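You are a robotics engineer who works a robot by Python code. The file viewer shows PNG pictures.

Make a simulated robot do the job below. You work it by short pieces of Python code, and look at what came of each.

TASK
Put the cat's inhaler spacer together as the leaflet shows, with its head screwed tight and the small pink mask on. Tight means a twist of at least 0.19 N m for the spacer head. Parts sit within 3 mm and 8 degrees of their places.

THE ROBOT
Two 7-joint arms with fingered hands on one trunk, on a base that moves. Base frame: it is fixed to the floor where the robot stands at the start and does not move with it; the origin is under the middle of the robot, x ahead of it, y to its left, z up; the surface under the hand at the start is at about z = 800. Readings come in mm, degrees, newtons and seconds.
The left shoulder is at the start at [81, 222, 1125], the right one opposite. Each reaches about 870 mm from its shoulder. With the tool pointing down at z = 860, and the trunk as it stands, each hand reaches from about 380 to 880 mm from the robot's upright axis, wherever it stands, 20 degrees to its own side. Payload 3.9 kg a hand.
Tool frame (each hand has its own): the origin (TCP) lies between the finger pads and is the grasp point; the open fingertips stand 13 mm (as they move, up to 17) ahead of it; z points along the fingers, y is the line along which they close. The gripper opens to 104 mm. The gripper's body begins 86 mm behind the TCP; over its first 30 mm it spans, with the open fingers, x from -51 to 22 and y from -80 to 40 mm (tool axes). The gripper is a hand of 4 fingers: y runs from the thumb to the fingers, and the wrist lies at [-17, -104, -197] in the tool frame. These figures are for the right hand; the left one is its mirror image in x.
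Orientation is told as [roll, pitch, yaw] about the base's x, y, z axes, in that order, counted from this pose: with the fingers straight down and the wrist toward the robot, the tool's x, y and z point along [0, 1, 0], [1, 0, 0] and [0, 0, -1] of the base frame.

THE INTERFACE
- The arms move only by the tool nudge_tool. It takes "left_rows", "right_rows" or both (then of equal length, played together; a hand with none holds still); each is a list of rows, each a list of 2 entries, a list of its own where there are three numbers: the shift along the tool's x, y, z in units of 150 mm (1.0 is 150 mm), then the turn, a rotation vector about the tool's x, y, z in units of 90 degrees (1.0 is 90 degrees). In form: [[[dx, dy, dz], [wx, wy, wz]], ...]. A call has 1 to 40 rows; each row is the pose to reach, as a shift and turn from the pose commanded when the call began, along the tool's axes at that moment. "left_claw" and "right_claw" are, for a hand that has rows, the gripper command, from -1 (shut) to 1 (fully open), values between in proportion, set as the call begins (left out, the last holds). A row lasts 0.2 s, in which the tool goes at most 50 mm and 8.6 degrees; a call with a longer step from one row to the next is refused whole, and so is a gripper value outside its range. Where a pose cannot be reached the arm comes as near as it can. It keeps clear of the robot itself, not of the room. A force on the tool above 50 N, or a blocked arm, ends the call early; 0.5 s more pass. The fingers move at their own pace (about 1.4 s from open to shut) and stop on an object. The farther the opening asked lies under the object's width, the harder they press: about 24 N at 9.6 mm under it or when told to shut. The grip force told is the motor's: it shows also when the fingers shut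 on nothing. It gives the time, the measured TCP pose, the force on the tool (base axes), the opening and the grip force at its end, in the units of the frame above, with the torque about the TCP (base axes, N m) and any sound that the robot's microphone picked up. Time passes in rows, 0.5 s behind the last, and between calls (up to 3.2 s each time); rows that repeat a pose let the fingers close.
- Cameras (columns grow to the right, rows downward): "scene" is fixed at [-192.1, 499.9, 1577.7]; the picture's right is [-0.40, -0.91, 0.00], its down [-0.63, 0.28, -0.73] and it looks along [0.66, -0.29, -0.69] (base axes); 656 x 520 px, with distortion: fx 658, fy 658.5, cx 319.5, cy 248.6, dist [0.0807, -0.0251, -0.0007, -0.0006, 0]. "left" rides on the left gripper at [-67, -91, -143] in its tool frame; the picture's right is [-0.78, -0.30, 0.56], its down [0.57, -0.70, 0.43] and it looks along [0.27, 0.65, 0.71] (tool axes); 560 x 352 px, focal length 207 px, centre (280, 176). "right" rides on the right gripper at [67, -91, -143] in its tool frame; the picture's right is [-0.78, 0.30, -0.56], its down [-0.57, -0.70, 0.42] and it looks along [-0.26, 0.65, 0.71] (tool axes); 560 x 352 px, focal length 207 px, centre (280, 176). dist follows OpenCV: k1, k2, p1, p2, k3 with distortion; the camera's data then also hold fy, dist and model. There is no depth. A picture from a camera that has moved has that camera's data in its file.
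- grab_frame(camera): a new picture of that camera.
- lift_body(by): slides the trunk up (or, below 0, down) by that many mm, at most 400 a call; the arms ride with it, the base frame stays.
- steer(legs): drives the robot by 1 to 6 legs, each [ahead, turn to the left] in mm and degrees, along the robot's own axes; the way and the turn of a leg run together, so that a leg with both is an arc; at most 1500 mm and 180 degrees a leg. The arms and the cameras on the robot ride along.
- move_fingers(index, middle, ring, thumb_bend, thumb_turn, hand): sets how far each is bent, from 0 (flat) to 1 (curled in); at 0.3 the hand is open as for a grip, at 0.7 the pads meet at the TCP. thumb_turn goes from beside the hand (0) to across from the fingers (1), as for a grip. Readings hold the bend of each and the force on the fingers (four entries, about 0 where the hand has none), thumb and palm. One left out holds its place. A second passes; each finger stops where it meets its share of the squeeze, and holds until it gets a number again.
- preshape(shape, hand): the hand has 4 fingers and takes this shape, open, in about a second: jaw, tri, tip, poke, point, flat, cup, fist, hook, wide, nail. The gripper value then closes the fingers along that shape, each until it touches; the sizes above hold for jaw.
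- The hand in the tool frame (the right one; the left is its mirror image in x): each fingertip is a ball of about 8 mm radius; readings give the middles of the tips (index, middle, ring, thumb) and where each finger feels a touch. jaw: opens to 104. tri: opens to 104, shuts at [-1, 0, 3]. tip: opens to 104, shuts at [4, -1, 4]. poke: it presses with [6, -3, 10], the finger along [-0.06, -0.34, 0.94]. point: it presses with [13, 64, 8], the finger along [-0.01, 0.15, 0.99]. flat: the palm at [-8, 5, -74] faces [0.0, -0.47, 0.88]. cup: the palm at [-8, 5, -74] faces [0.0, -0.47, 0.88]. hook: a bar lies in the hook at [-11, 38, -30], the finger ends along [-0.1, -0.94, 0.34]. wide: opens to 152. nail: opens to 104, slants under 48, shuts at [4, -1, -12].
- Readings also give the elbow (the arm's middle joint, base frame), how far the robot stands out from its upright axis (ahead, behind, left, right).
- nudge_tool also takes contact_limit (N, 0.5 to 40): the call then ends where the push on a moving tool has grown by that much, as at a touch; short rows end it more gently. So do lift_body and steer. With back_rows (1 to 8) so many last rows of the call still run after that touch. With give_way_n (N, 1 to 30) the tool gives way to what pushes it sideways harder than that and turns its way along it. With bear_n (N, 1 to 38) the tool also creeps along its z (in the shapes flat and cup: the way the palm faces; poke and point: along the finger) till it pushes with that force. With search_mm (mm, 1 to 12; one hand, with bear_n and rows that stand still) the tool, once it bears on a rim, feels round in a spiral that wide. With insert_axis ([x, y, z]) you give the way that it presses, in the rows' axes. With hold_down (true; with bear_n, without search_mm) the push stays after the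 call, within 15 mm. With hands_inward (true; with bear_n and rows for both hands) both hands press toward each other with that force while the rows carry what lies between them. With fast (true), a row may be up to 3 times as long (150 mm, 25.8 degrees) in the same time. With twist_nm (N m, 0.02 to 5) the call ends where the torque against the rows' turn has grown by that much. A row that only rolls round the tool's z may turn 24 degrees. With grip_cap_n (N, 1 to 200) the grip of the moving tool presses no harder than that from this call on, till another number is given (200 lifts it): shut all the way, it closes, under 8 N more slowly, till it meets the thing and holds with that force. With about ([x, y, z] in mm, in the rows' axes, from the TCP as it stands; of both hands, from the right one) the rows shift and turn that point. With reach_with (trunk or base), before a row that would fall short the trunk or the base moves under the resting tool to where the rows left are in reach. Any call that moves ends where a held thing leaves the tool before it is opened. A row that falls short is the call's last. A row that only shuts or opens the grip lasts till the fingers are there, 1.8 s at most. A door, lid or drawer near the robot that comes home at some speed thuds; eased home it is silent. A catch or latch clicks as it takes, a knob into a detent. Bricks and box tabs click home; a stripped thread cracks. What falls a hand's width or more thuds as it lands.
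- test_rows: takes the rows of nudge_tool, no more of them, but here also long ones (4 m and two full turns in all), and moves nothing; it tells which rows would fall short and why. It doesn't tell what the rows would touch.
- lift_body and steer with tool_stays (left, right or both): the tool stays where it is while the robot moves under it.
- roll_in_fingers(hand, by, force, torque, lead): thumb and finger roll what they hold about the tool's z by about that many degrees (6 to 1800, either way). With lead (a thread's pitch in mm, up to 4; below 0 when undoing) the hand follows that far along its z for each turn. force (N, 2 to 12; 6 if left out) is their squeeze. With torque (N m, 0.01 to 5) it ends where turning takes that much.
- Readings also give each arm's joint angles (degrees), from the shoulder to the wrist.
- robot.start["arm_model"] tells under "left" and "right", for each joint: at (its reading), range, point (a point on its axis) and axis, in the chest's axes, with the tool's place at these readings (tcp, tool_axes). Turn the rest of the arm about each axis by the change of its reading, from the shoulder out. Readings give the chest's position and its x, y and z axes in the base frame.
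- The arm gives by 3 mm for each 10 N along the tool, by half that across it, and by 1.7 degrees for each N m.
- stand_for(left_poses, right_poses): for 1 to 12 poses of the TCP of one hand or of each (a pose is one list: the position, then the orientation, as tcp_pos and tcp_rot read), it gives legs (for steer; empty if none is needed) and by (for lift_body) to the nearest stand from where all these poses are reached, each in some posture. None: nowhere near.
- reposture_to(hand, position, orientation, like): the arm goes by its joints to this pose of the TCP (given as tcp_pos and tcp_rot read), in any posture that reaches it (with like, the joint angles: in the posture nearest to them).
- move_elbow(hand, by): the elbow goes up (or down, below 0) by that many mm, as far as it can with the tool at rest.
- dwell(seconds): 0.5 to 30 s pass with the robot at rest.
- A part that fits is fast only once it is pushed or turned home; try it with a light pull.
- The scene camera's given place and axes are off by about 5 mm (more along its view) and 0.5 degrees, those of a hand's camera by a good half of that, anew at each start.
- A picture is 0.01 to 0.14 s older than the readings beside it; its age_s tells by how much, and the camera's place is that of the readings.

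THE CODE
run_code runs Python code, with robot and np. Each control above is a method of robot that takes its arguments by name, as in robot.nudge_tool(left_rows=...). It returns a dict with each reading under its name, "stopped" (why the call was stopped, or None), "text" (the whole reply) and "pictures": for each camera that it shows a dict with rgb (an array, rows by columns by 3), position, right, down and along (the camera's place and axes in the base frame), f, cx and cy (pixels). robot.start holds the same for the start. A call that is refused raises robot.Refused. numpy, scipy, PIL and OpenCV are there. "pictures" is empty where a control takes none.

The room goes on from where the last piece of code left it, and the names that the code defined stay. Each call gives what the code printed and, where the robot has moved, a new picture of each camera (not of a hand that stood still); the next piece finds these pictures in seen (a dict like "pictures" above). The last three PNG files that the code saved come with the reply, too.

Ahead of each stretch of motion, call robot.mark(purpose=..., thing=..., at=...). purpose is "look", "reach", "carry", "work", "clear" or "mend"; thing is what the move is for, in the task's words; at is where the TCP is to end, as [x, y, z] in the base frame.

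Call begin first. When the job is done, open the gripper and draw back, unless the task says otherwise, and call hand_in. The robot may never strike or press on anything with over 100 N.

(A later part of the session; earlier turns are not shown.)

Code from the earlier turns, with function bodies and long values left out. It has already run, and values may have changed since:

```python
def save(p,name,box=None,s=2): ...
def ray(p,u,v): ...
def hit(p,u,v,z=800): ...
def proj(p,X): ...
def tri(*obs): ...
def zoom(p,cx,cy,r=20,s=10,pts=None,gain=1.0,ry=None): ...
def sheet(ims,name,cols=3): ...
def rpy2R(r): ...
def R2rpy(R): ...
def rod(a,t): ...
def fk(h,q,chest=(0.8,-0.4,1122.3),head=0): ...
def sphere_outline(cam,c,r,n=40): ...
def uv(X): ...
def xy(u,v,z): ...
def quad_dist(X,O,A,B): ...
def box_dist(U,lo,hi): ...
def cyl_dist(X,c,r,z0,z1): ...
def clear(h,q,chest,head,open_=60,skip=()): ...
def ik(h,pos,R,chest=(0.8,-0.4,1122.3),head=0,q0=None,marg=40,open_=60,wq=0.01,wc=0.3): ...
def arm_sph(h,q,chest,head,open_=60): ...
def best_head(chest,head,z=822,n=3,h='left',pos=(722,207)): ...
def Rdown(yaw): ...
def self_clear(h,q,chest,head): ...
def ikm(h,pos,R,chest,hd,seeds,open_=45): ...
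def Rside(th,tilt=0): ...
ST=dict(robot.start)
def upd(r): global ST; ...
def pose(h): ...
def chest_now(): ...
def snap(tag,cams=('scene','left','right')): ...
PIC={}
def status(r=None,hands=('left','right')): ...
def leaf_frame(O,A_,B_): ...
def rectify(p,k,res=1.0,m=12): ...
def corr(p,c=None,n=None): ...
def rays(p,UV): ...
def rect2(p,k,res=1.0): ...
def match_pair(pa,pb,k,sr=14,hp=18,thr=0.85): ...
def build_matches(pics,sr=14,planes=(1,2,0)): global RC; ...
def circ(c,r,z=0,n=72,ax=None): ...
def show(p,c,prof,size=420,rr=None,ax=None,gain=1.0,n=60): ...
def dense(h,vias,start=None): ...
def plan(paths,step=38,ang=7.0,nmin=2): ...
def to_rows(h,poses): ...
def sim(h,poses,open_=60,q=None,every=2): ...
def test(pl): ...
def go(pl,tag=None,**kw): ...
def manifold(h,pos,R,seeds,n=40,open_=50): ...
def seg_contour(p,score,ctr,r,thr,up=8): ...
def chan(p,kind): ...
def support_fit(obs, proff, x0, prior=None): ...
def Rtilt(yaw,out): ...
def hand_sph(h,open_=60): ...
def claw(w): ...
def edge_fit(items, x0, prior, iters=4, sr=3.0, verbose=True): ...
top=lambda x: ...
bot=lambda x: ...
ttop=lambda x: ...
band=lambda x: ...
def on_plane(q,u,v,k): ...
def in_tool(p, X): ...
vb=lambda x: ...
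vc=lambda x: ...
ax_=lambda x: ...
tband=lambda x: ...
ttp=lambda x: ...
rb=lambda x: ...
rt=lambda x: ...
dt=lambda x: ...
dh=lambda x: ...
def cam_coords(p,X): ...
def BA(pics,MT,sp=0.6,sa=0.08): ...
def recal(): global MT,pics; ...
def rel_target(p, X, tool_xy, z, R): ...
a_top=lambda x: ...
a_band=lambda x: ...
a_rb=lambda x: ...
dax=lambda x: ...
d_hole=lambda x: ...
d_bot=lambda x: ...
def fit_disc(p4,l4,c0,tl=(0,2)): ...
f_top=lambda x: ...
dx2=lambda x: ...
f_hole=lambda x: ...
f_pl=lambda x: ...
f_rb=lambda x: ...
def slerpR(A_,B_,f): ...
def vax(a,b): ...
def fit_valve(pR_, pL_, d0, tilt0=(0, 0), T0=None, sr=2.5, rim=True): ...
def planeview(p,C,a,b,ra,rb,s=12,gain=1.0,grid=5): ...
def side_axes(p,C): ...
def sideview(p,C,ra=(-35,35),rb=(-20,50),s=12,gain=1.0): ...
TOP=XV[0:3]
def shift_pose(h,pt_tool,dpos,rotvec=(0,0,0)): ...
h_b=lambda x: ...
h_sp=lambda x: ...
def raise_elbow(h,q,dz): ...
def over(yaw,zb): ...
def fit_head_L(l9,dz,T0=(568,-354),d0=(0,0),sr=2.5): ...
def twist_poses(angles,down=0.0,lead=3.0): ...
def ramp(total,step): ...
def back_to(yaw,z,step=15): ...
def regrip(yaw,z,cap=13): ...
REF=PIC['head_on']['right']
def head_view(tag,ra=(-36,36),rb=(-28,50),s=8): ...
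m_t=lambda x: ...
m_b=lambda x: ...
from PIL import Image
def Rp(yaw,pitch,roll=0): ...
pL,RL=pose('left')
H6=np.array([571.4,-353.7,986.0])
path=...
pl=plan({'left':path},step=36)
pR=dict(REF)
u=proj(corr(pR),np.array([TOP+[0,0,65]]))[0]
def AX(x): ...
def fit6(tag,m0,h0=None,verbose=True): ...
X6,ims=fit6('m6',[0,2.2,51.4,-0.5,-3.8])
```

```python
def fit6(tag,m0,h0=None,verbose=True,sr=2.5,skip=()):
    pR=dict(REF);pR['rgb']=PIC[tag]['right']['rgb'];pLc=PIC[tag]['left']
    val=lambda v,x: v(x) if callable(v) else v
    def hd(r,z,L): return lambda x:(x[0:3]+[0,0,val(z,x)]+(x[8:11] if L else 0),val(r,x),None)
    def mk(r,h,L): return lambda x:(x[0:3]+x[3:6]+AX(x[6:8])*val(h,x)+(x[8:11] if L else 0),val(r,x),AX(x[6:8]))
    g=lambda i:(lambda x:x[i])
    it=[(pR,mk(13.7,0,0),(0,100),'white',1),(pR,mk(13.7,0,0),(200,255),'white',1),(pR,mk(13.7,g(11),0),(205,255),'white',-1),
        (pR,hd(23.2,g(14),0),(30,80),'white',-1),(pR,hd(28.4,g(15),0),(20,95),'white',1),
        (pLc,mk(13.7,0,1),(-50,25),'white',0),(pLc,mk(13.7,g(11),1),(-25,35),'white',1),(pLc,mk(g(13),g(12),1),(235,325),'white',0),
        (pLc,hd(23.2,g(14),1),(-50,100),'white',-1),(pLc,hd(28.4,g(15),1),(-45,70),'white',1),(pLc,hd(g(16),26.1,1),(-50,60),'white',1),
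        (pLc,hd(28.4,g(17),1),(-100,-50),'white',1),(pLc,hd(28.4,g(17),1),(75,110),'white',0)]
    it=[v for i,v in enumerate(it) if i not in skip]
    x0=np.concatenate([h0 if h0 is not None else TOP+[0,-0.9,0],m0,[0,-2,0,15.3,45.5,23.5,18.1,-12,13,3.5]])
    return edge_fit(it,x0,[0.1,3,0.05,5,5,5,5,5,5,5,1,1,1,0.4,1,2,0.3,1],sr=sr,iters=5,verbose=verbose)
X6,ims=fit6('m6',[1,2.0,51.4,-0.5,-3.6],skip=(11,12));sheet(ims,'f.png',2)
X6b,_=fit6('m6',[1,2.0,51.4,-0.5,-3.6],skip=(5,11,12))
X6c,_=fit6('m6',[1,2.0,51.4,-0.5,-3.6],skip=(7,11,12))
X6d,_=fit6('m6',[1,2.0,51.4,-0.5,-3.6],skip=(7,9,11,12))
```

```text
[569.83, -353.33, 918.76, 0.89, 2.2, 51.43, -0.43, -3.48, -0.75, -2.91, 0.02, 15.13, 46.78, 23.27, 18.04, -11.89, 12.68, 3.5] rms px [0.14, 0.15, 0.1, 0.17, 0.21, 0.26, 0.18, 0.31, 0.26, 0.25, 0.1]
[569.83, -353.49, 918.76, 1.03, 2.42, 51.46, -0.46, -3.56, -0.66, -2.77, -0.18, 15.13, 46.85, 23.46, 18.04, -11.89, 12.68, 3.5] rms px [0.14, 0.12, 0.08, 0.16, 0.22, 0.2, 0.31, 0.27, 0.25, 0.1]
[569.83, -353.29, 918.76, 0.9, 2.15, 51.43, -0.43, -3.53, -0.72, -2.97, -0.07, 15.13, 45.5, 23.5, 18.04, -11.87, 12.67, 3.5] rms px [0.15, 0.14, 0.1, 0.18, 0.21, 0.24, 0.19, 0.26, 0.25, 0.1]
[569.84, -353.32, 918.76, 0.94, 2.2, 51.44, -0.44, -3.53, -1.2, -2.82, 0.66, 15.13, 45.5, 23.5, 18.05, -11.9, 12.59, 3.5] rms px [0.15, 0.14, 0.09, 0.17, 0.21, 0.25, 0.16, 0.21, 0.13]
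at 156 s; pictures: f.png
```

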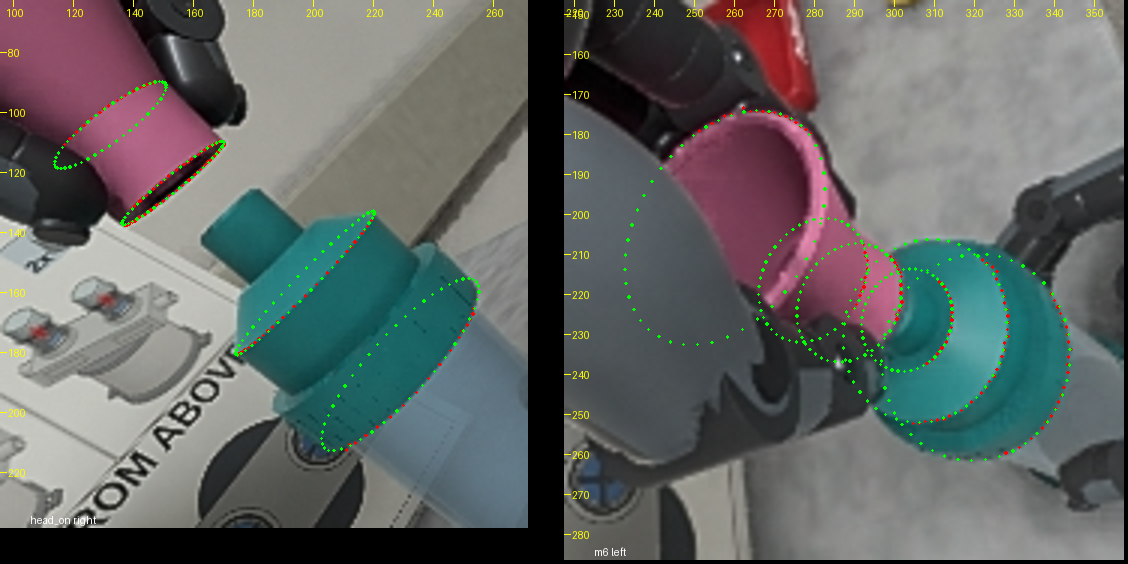

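```python
MB=np.array([-1.2,-3.3,15.5])
a=AX(X6[6:8]);rv=np.cross(a,[0,0,1.])
tp,tR=shift_pose('left',MB,[-0.9,-2.2,-8.6],rv)
robot.mark(purpose='carry',thing='small pink mask',at=tp.tolist())
r=go(plan({'left':[(tp,tR)]},nmin=3),'m7');print(tp)
head_view('m7',(-26,28),(22,76),14).save('hv.png')
X7,ims=fit6('m7',[0,0,42.8,0,0],h0=X6[:3],skip=(11,12));sheet(ims,'f.png',2)
```

```text
stopped: None t 157.5
  * left_touch : [[-6.7, 11.0, 4.8], [6.9, 7.2, 4.2], None, [-0.3, -14.0, 2.9]]
  * right_touch : [[9.0, 19.7, 4.3], [-10.6, 19.5, 3.7], None, [0.1, -26.4, 3.8]]
  * left joints allow a turn about the tool's z of : [70.0, -100.0]
left pos [571.8, -354.7, 978.2] rot [-2.0, -2.7, -57.9] F [0.4, -0.5, -0.3] T [0.01, -0.05, -0.01] w 13.7 gf 17.7 tri
   q [98.3, 31.9, -99.7, 87.4, 69.8, -36.2, 57.4] elbow [460.8, 85.8, 1267.0] ff [11.5, 7.9, 0.1, 0.0, 17.4, 0.0] {'leaf1': 180, 'leaf2': 197, 'wall': 346, 'table': 168, 'abs': 86}
   tips [[-8.4, 15.4, 4.8], [11.4, 11.1, 4.4], [30.3, -3.8, -63.9], [1.0, -21.2, 2.9]]
chest [  20.8   -4.2 1195.3] -21.9
[ 571.7 -355.7  977.1]
[569.83, -352.97, 918.76, -0.36, -0.24, 43.59, -0.2, 0.29, -2.17, -1.09, -0.25, 15.12, 46.49, 23.22, 18.08, -11.8, 12.7, 3.5] rms px [0.08, 0.21, 0.13, 0.14, 0.23, 0.21, 0.2, 0.31, 0.26, 0.28, 0.15]
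at 158 s; pictures: scene, left, hv.png, f.png
```

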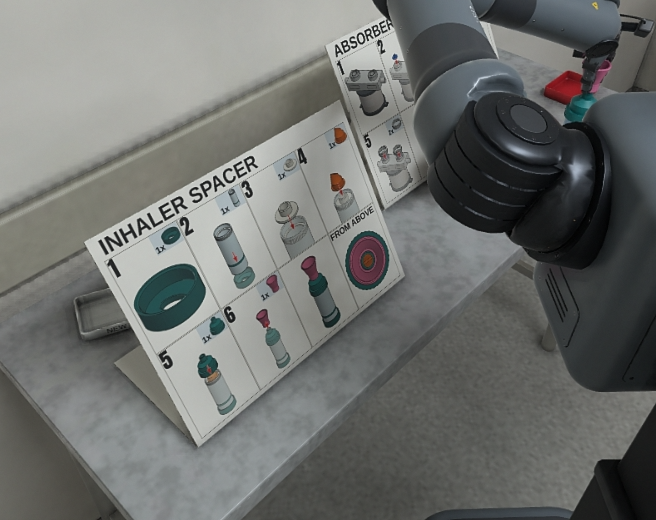

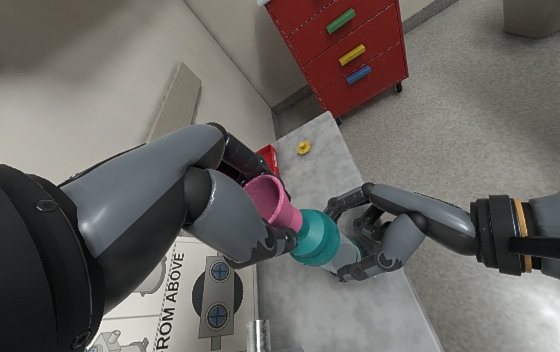

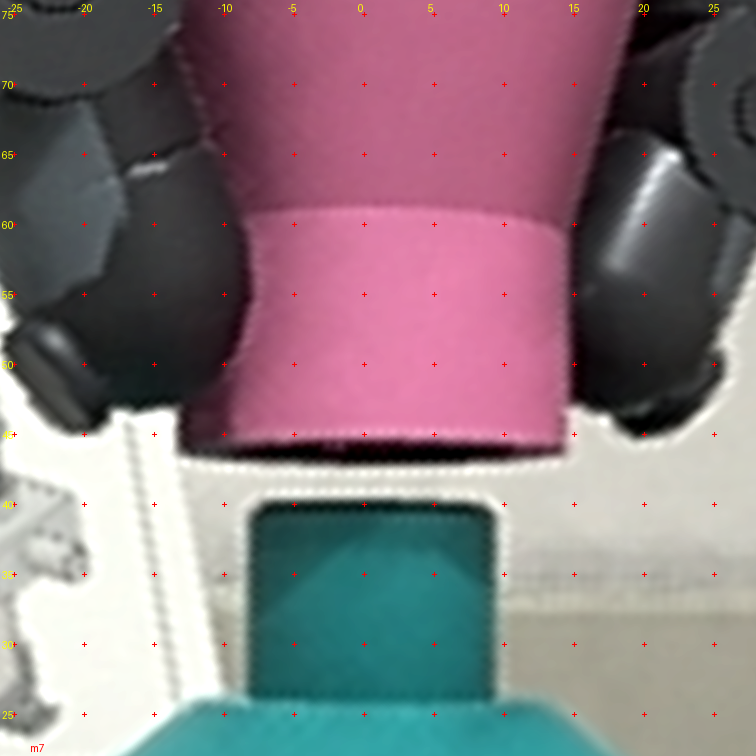

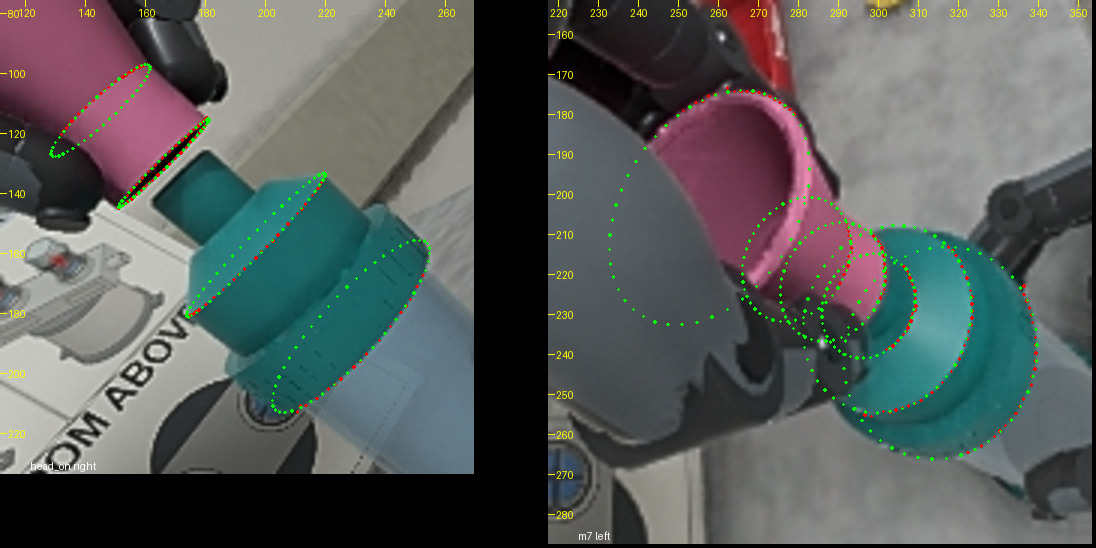

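```python
pL,RL=pose('left')
rows=[(pL+[0.3,0.1,-d],RL) for d in (2.5,5.5,8.5,11.5,14,16,17.5,19,20.5)]
robot.mark(purpose='work',thing='small pink mask',at=(pL+[0.3,0.1,-17.5]).tolist())
r=go({'left':rows},'m8',contact_limit=8);status(None,('right',));print(r['text'][:300])
head_view('m8',(-32,34),(5,76),12).save('hv.png')
```

```text
stopped: None t 159.8
  * left_touch : [[-6.7, 11.5, 4.4], [6.8, 6.5, 5.4], None, [0.2, -16.5, 3.3]]
  * right_touch : [[8.7, 19.5, 3.7], [-11.6, 19.5, 3.8], None, [-0.2, -25.1, 2.2]]
  * left joints allow a turn about the tool's z of : [10.0, -100.0]
  * heard : snap
left pos [571.2, -354.5, 960.9] rot [-2.0, -2.9, -58.0] F [-1.3, 1.4, 6.5] T [0.04, 0.0, -0.04] w 13.7 gf 17.7 tri
   q [97.0, 30.7, -101.3, 86.5, 67.3, -34.6, 59.3] elbow [463.6, 81.6, 1259.8] ff [11.5, 8.3, 0.0, 0.0, 18.5, 0.1] {'leaf1': 173, 'leaf2': 187, 'wall': 347, 'table': 148, 'abs': 75}
   tips [[-8.4, 15.4, 4.8], [11.4, 11.1, 4.4], [30.3, -3.8, -63.9], [1.0, -21.2, 2.9]]
chest [  21.1   -3.6 1195.4] -21.9
right pos [568.0, -356.8, 853.9] rot [78.0, 0.3, -58.4] F [1.7, -0.1, -0.1] T [0.0, 0.03, 0.02] w 36.5 gf 20.0 tri
   q [5.7, 29.3, -19.4, 84.5, -136.5, 0.9, -110.8] elbow [10.0, -378.4, 942.5] ff [9.8, 10.6, 0.0, 0.1, 19.4, 0.0] {'leaf1': 413, 'leaf2': 149, 'wall': 445, 'table': 13, 'abs': 84}
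   tips [[9.0, 24.9, 4.5], [-10.9, 26.6, 3.5], [-29.9, -3.9, -64.6], [0.3, -30.7, 2.8]]
chest [  21.1   -3.6 1195.4] -21.9
t: 159.8
left_tcp_pos: [571.2, -354.5, 960.9]
left_tcp_rot: [-2.0, -2.9, -58.0]
left_wrist_force: [-1.3, 1.4, 6.5]
left_wrist_torque: [0.04, 0.0, -0.04]
left_gripper_width: 13.7
left_gripper_force: 17.7
left_shape: tri
left_bend: [0.64, 0.68, 1.0, 0.6, 1.0]
left_finger forces: [11.5, 8.3, 0.0, 0.0,
at 160 s; pictures: scene, left, hv.png
```

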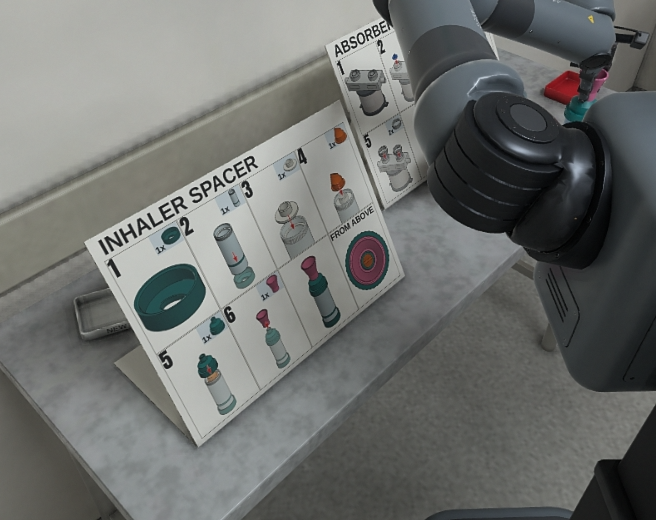

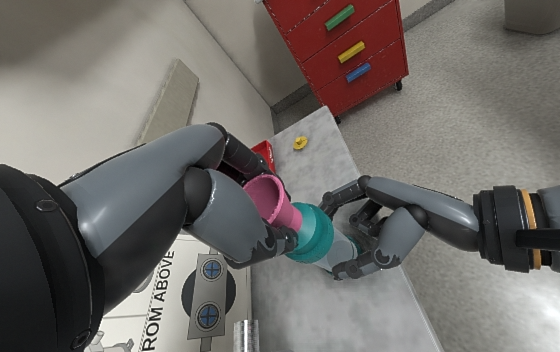

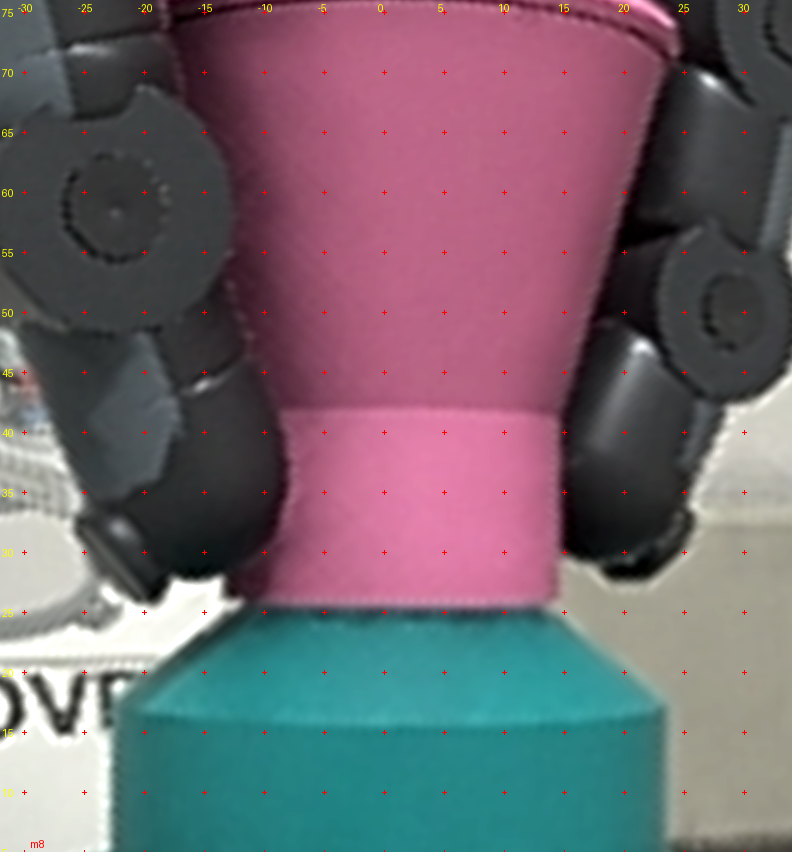

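```python
pL,RL=pose('left')
rows=[(pL+[0,0,d],RL) for d in (1.8,3.2,4.1,4.1)]
robot.mark(purpose='work',thing='small pink mask',at=(pL+[0,0,1]).tolist())
r=go({'left':rows},'m9');status(None,('right',))
sheet([head_view('m8',(-32,34),(5,60),10),head_view('m9',(-32,34),(5,60),10)],'hv.png',2)
```

```text
stopped: None t 161.1
  * left_touch : [[-6.2, 10.4, 3.9], [7.6, 7.2, 5.7], None, [-0.1, -14.5, 2.8]]
  * right_touch : [[8.8, 19.9, 3.5], [-11.1, 20.1, 3.4], None, [-0.1, -26.1, 3.1]]
  * left joints allow a turn about the tool's z of : [10.0, -100.0]
left pos [571.1, -354.3, 961.4] rot [-2.0, -2.8, -57.8] F [0.5, 0.5, -1.7] T [0.01, -0.03, -0.01] w 13.6 gf 17.9 tri
   q [97.1, 30.9, -101.2, 86.7, 67.5, -34.8, 59.2] elbow [463.6, 81.6, 1259.8] ff [11.7, 8.4, 0.0, 0.0, 17.4, 0.0] {'leaf1': 174, 'leaf2': 187, 'wall': 346, 'table': 150, 'abs': 76}
   tips [[-8.4, 15.4, 4.8], [11.4, 11.1, 4.4], [30.3, -3.8, -63.9], [1.0, -21.2, 2.9]]
chest [  21.7   -3.9 1196.6] -21.9
right pos [568.2, -356.9, 854.0] rot [78.0, 0.3, -58.4] F [-0.6, 0.7, 0.0] T [-0.02, -0.01, 0.0] w 36.5 gf 19.8 tri
   q [5.6, 29.3, -19.3, 84.7, -136.5, 0.9, -110.8] elbow [10.0, -378.4, 942.5] ff [9.6, 10.8, 0.0, 0.0, 20.4, 0.0] {'leaf1': 413, 'leaf2': 150, 'wall': 445, 'table': 16, 'abs': 83}
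   tips [[9.0, 24.9, 4.5], [-10.9, 25.1, 3.5], [-29.9, -3.9, -64.6], [-0.3, -32.0, 2.6]]
chest [  21.7   -3.9 1196.6] -21.9
at 161 s; pictures: scene, hv.png
```

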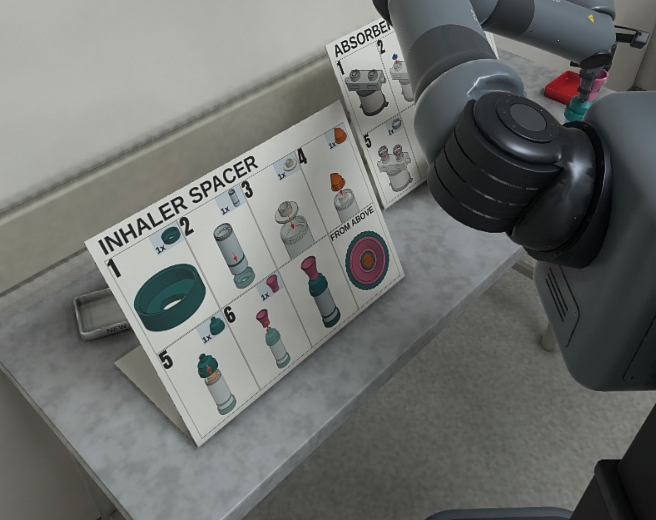

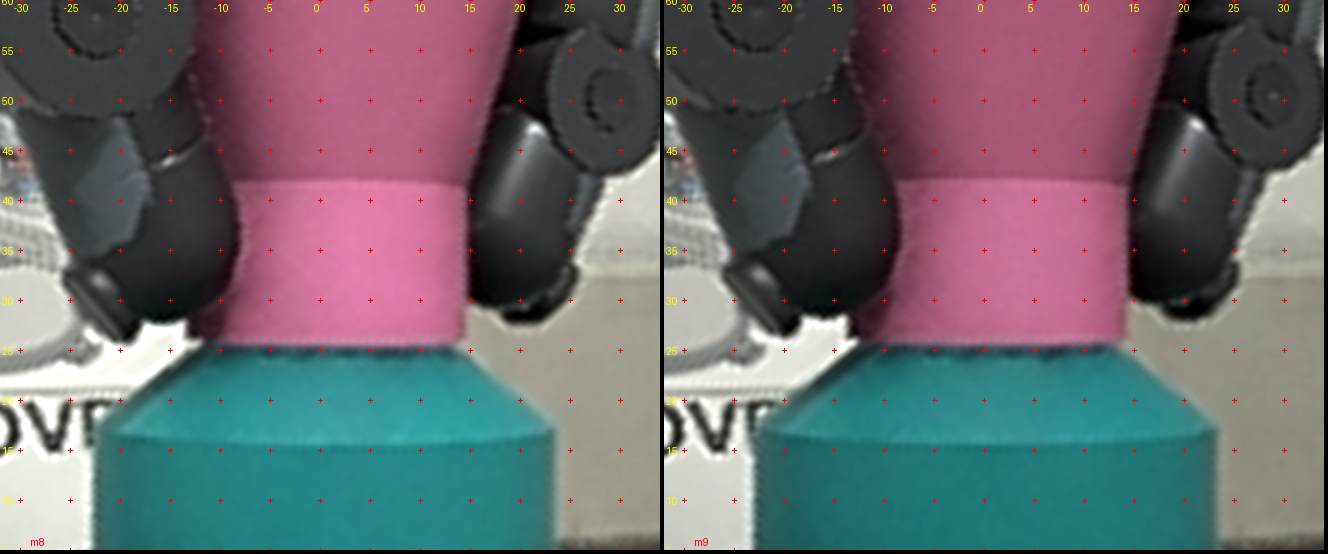

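```python
pL,RL=pose('left')
LE=np.array([540,-265,1075.])
robot.mark(purpose='clear',thing='small pink mask',at=LE.tolist())
r=upd(robot.nudge_tool(left_rows=[[[0,0,0],[0,0,0]]],left_claw=claw(72)));status(r,('left',))
if r['stopped'] is None and ST['left_gripper_width']>64:
    pL,RL=pose('left')
    pl=plan({'left':[(pL+[0,0,35],RL),(pL+[0,0,70],Rdown(-56)),(LE,Rdown(-42))]},step=32);test(pl);sim('left',pl['left'],open_=44,every=1)
    r=go(pl,'m10');status(None,('right',))
    head_view('m10',(-45,45),(-60,85),6).save('hv.png')
pR_,RR_=pose('right')
RE=pR_-RR_[:,2]*125+[0,0,15]
plR=plan({'right':[(pR_-RR_[:,2]*60,RR_),(RE,RR_)]},step=30);print(RE);test(plR);q=sim('right',plR['right'],open_=44,every=1)
```

```text
stopped: None t 163.0
  * left_mean force : [-0.01, -0.12, -0.43]
  * right_mean force : [-0.38, 0.09, 0.81]
  * right_touch : [[9.4, 20.6, 4.0], [-11.0, 19.7, 4.3], None, [-0.4, -26.1, 3.0]]
  * left joints allow a turn about the tool's z of : [10.0, -100.0]
left pos [570.8, -354.9, 961.5] rot [-2.1, -2.8, -57.8] F [0.4, 0.0, -0.4] T [0.01, 0.06, -0.01] w 72.4 gf 0.0 tri
   q [97.1, 30.9, -101.2, 86.7, 67.5, -34.7, 59.1] elbow [464.0, 82.7, 1257.4] ff [0.1, 0.0, 0.0, 0.0, 0.1, 0.0] {'leaf1': 174, 'leaf2': 187, 'wall': 346, 'table': 151, 'abs': 58}
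   tips [[-10.8, 44.7, 3.5], [11.6, 44.0, 4.4], [29.6, -6.3, -54.0], [0.2, -45.1, 3.0]]
chest [  21.5   -3.8 1196.6] -21.9
every row is in reach
left fingertips at the last pose, as now bent (base frame): [[567.0, -302.0, 1071.0], [582.0, -286.0, 1071.0], [557.0, -238.0, 1129.0], [508.0, -234.0, 1072.0]]
0 [ 570.8 -354.9  968.6] [  98.   31. -101.   87.   68.  -35.   59.] 0.0 elb [ 462.   84. 1263.] [178, 190, 346, 157, 62] 212
1 [ 570.8 -354.9  990. ] [  99.   32. -100.   88.   71.  -36.   57.] 0.0 elb [ 461.   88. 1274.] [187, 201, 346, 179, 73] 211
2 [ 570.8 -354.9 1021.3] [103.  32. -98.  87.  78. -42.  53.] 0.0 elb [ 456.   83. 1292.] [206, 216, 353, 210, 88] 206
3 [ 567.8 -346.1 1049.9] [107.  33. -97.  88.  81. -48.  55.] 0.0 elb [ 450.   83. 1312.] [226, 226, 359, 237, 100] 200
4 [ 559.1 -320.6 1065.5] [109.  38. -97.  96.  78. -50.  63.] 0.0 elb [ 450.  108. 1328.] [236, 231, 349, 253, 100] 201
5 [ 549.2 -291.9 1073. ] [110.  44. -98. 105.  75. -52.  70.] 0.0 elb [ 450.  137. 1338.] [242, 232, 338, 261, 99] 206
6 [ 542.3 -271.7 1074.9] [110.  48. -98. 110.  73. -54.  74.] 0.0 elb [ 449.  156. 1343.] [242, 231, 332, 263, 97] 210
7 [ 540. -265. 1075.] [110.  49. -98. 111.  73. -54.  75.] 0.0 elb [ 449.  162. 1344.] [241, 230, 330, 263, 93] 211
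stopped: None t 165.1
  * right_touch : [[8.4, 20.6, 4.0], [-10.9, 20.7, 3.5], None, [0.2, -25.9, 3.3]]
  * left joints allow a turn about the tool's z of : [130.0, -130.0]
left pos [539.8, -265.8, 1075.4] rot [-0.2, 0.3, -42.1] F [-0.8, 0.2, 0.0] T [0.03, 0.02, -0.01] w 72.4 gf 0.0 tri
   q [110.8, 49.6, -98.8, 111.5, 73.2, -53.3, 75.0] elbow [445.2, 159.5, 1347.0] ff [0.0, 0.1, 0.0, 0.0, 0.0, 0.0] {'leaf1': 243, 'leaf2': 230, 'wall': 332, 'table': 263, 'abs': 93}
   tips [[-10.8, 44.7, 3.5], [11.6, 44.0, 4.4], [29.6, -6.3, -54.0], [0.2, -45.1, 3.0]]
chest [  21.1   -4.6 1197.3] -21.9
right pos [567.9, -357.0, 854.0] rot [78.0, 0.3, -58.4] F [0.7, 0.6, 0.9] T [0.0, -0.01, 0.01] w 35.7 gf 19.1 tri
   q [5.7, 29.4, -19.6, 84.4, -136.5, 0.6, -110.7] elbow [6.9, -378.5, 946.1] ff [9.7, 10.6, 0.0, 0.1, 20.6, 0.0] {'leaf1': 414, 'leaf2': 150, 'wall': 446, 'table': 14, 'abs': 84}
   tips [[9.0, 24.9, 4.5], [-10.9, 25.1, 3.5], [-29.9, -3.9, -64.6], [-0.3, -32.0, 2.6]]
chest [  21.1   -4.6 1197.3] -21.9
[ 463.8 -421.2  895. ]
every row is in reach
right fingertips at the last pose, as now bent (base frame): [[481.0, -440.0, 903.0], [478.0, -442.0, 884.0], [402.0, -455.0, 880.0], [449.0, -393.0, 895.0]]
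0 [ 562.7 -360.2  854.8] [   5.   30.  -19.   85. -136.    1. -111.] 0.0 elb [   4. -383.  945.] [407, 152, 447, 15, 77] 155
1 [ 547.3 -369.7  857.9] [   3.   33.  -19.   87. -135.    0. -109.] 0.0 elb [ -11. -392.  952.] [413, 170, 465, 22, 88] 170
2 [ 525.  -383.5  864.1] [   0.   38.  -19.   91. -133.   -1. -108.] 0.0 elb [ -32. -406.  963.] [423, 196, 491, 42, 108] 190
3 [ 503.1 -396.9  872.3] [  -2.   43.  -19.   94. -131.   -2. -106.] 0.0 elb [ -52. -419.  977.] [435, 223, 516, 53, 129] 210
4 [ 482.1 -409.9  883.2] [  -5.   48.  -17.   98. -129.   -3. -104.] 0.0 elb [ -72. -431.  994.] [447, 249, 541, 67, 150] 229
5 [ 468.3 -418.4  891.9] [  -7.   51.  -16.  100. -128.   -3. -103.] 0.0 elb [ -84. -439. 1007.] [456, 267, 557, 82, 165] 241
6 [ 463.8 -421.2  895. ] [  -8.   52.  -16.  101. -127.   -3. -102.] 0.0 elb [ -88. -442. 1012.] [459, 272, 562, 87, 170] 241
at 165 s; pictures: scene, left, hv.png
```

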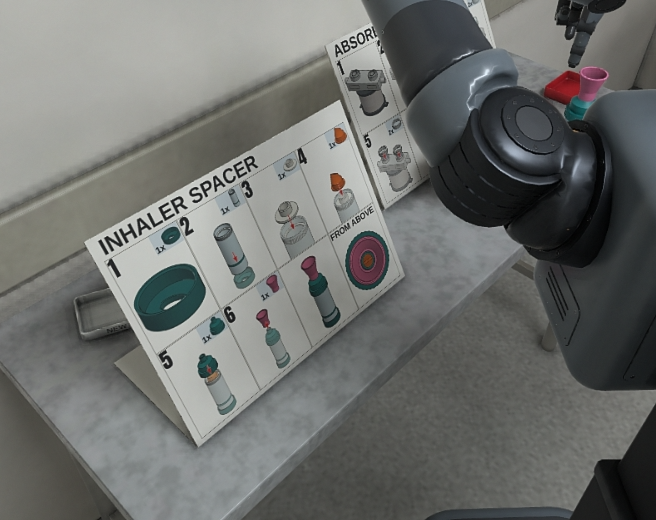

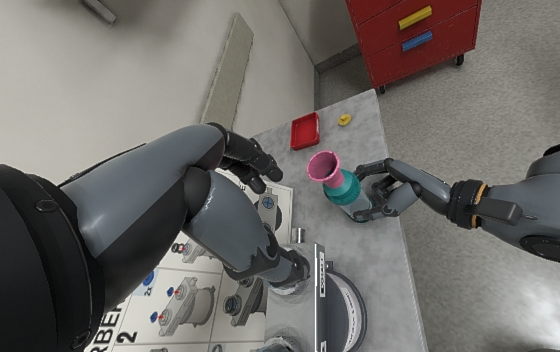

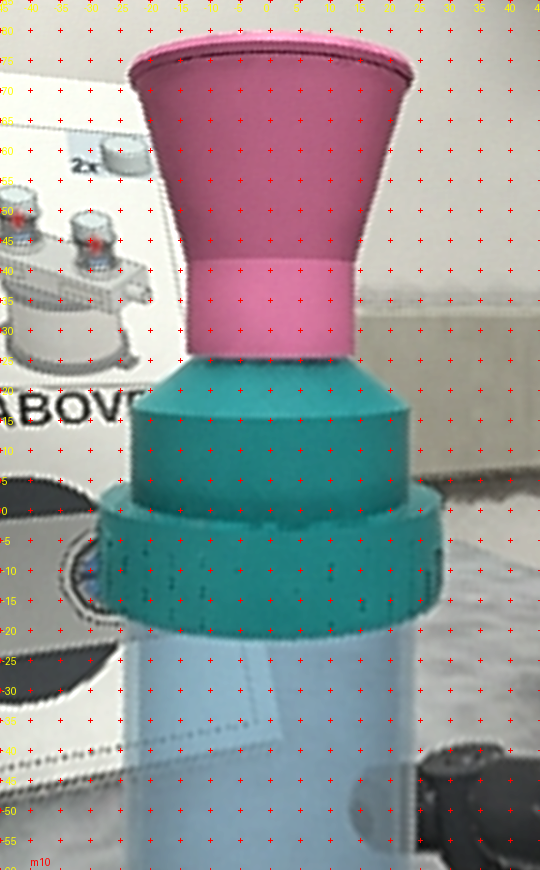

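```python
robot.mark(purpose='clear',thing='inhaler spacer',at=RE.tolist())
r=upd(robot.nudge_tool(right_rows=[[[0,0,0],[0,0,0]]],right_claw=claw(78)));status(r,('right',))
if r['stopped'] is None and ST['right_gripper_width']>68:
    pR_,RR_=pose('right')
    plR=plan({'right':[(pR_-RR_[:,2]*60,RR_),(RE,RR_)]},step=28)
    r=go(plR,'end')
    p=PIC['end']['right']
    sideview(p,TOP,(-70,70),(-135,90),4,gain=1.3).save('hv.png')
    Image.fromarray(PIC['end']['left']['rgb']).resize((1120,704),Image.LANCZOS).save('l.png')
```

```text
stopped: None t 166.5
  * left_mean force : [0.05, 0.12, -0.17]
  * right_mean force : [-0.17, -0.17, 0.34]
  * right joints allow a turn about the tool's z of : [280.0, -140.0]
right pos [568.2, -356.8, 853.7] rot [78.0, 0.3, -58.4] F [-0.4, 0.2, -0.1] T [0.03, 0.01, -0.02] w 80.3 gf 0.2 tri
   q [5.7, 29.4, -19.6, 84.4, -136.5, 0.6, -110.7] elbow [6.9, -378.5, 946.1] ff [0.1, 0.1, 0.0, 0.0, 0.1, 0.0] {'leaf1': 402, 'leaf2': 146, 'wall': 442, 'table': 14, 'abs': 72}
   tips [[11.0, 45.9, 4.3], [-11.3, 45.6, 3.5], [-30.0, -7.2, -56.1], [-1.2, -48.6, 3.2]]
chest [  21.3   -4.5 1197.3] -21.9
stopped: None t 168.4
  * right joints allow a turn about the tool's z of : [350.0, -140.0]
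right pos [462.8, -421.7, 896.5] rot [78.0, 0.3, -58.4] F [0.0, 0.2, 0.6] T [0.04, -0.02, 0.0] w 80.4 gf 0.0 tri
   q [-8.2, 52.8, -16.1, 100.8, -126.6, -3.7, -102.5] elbow [-88.3, -442.1, 1012.0] ff [0.0, 0.1, 0.0, 0.1, 0.1, 0.0] {'leaf1': 457, 'leaf2': 274, 'wall': 563, 'table': 89, 'abs': 171}
   tips [[11.0, 45.9, 4.3], [-11.3, 45.6, 3.5], [-29.0, -6.7, -54.8], [-0.2, -47.7, 2.8]]
chest [  21.3   -4.6 1197.3] -21.9
at 168 s; pictures: scene, right, hv.png, l.png
```

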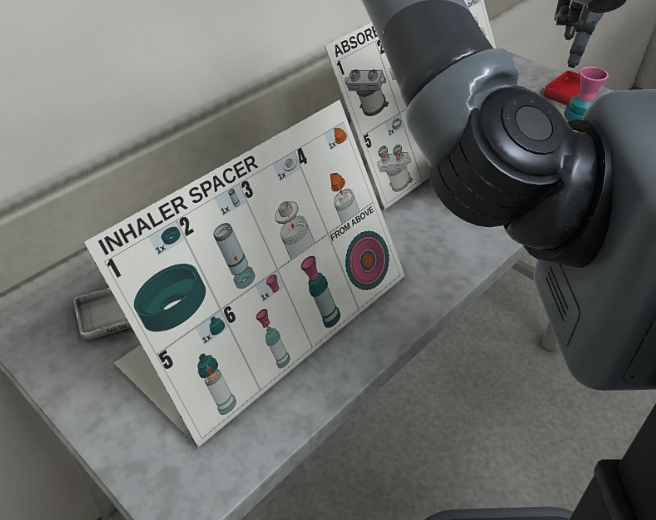

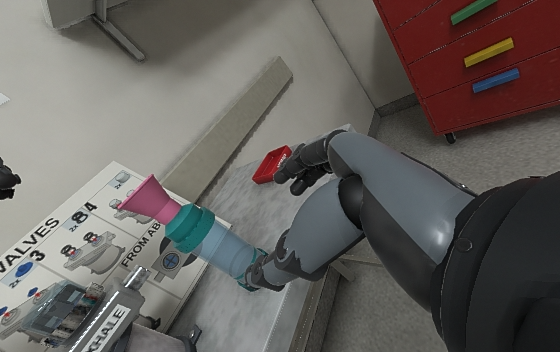

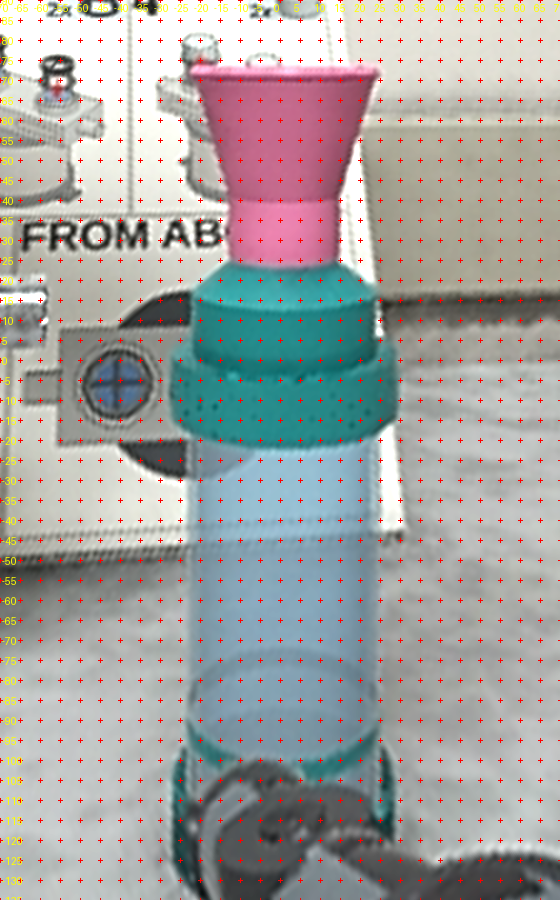

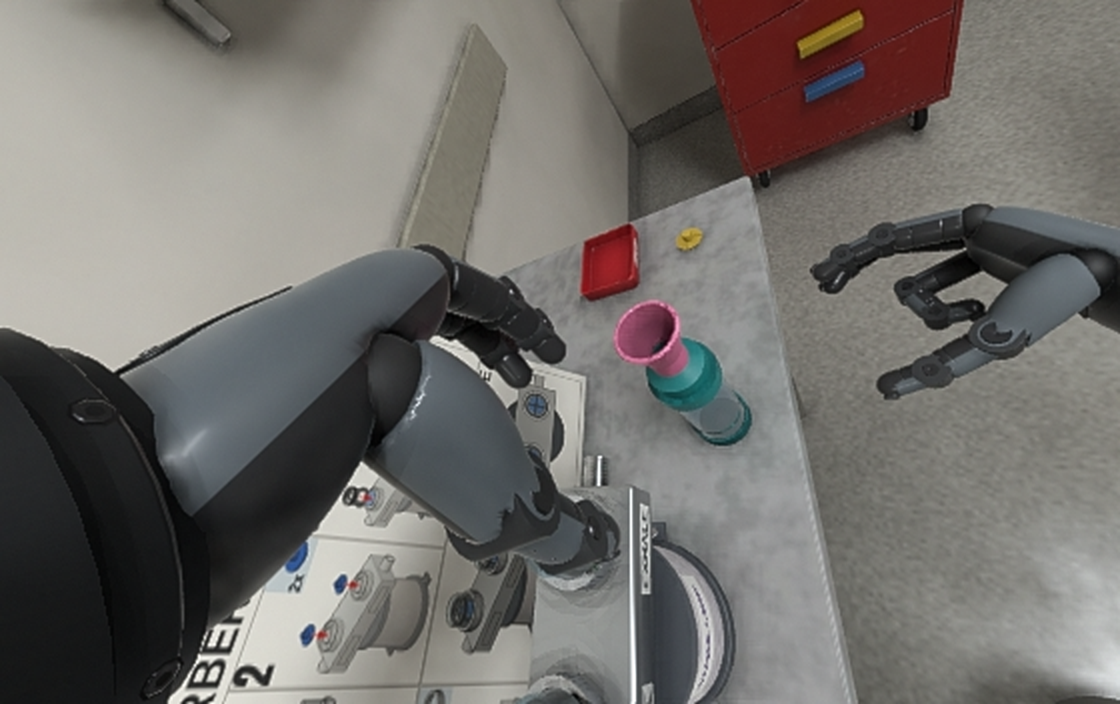

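```python
a=robot.start['pictures']['scene']['rgb'];snap('fin');b=PIC['fin']['scene']['rgb']
d=np.abs(a.astype(float)-b.astype(float)).max(2)
sheet([Image.fromarray(a),Image.fromarray(b),Image.fromarray(np.clip(d*3,0,255).astype(np.uint8)).convert('RGB'),zoom(PIC['fin']['left'],340,187,43,6,gain=1.2)],'cmp.png',2)
```

```text
at 168 s; pictures: cmp.png
```

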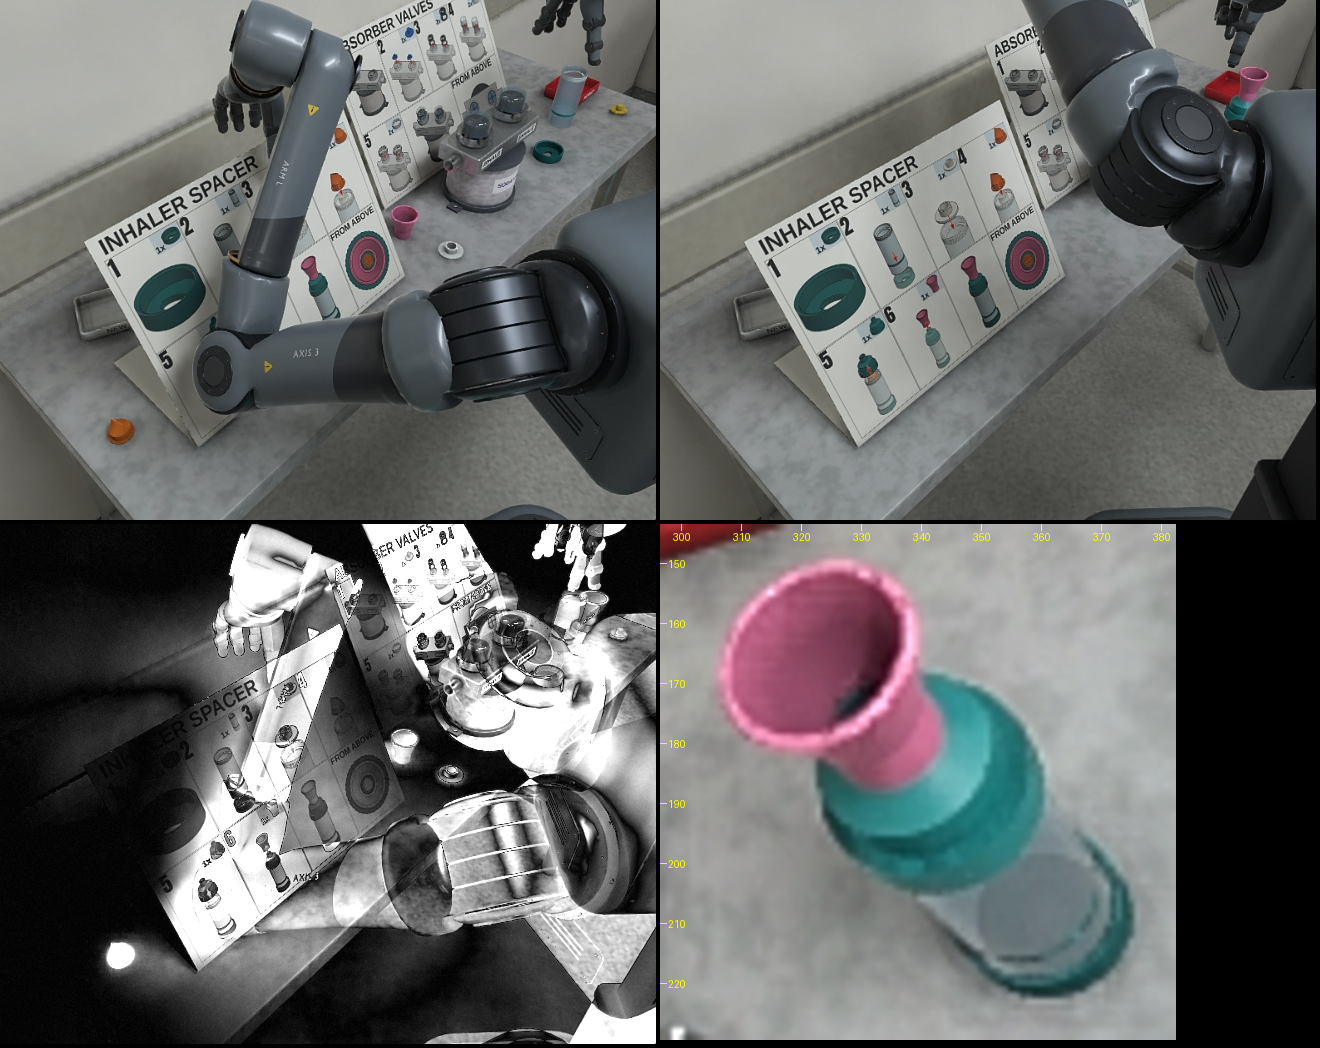

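Request:
hand_in()

```text
Handed in.
```

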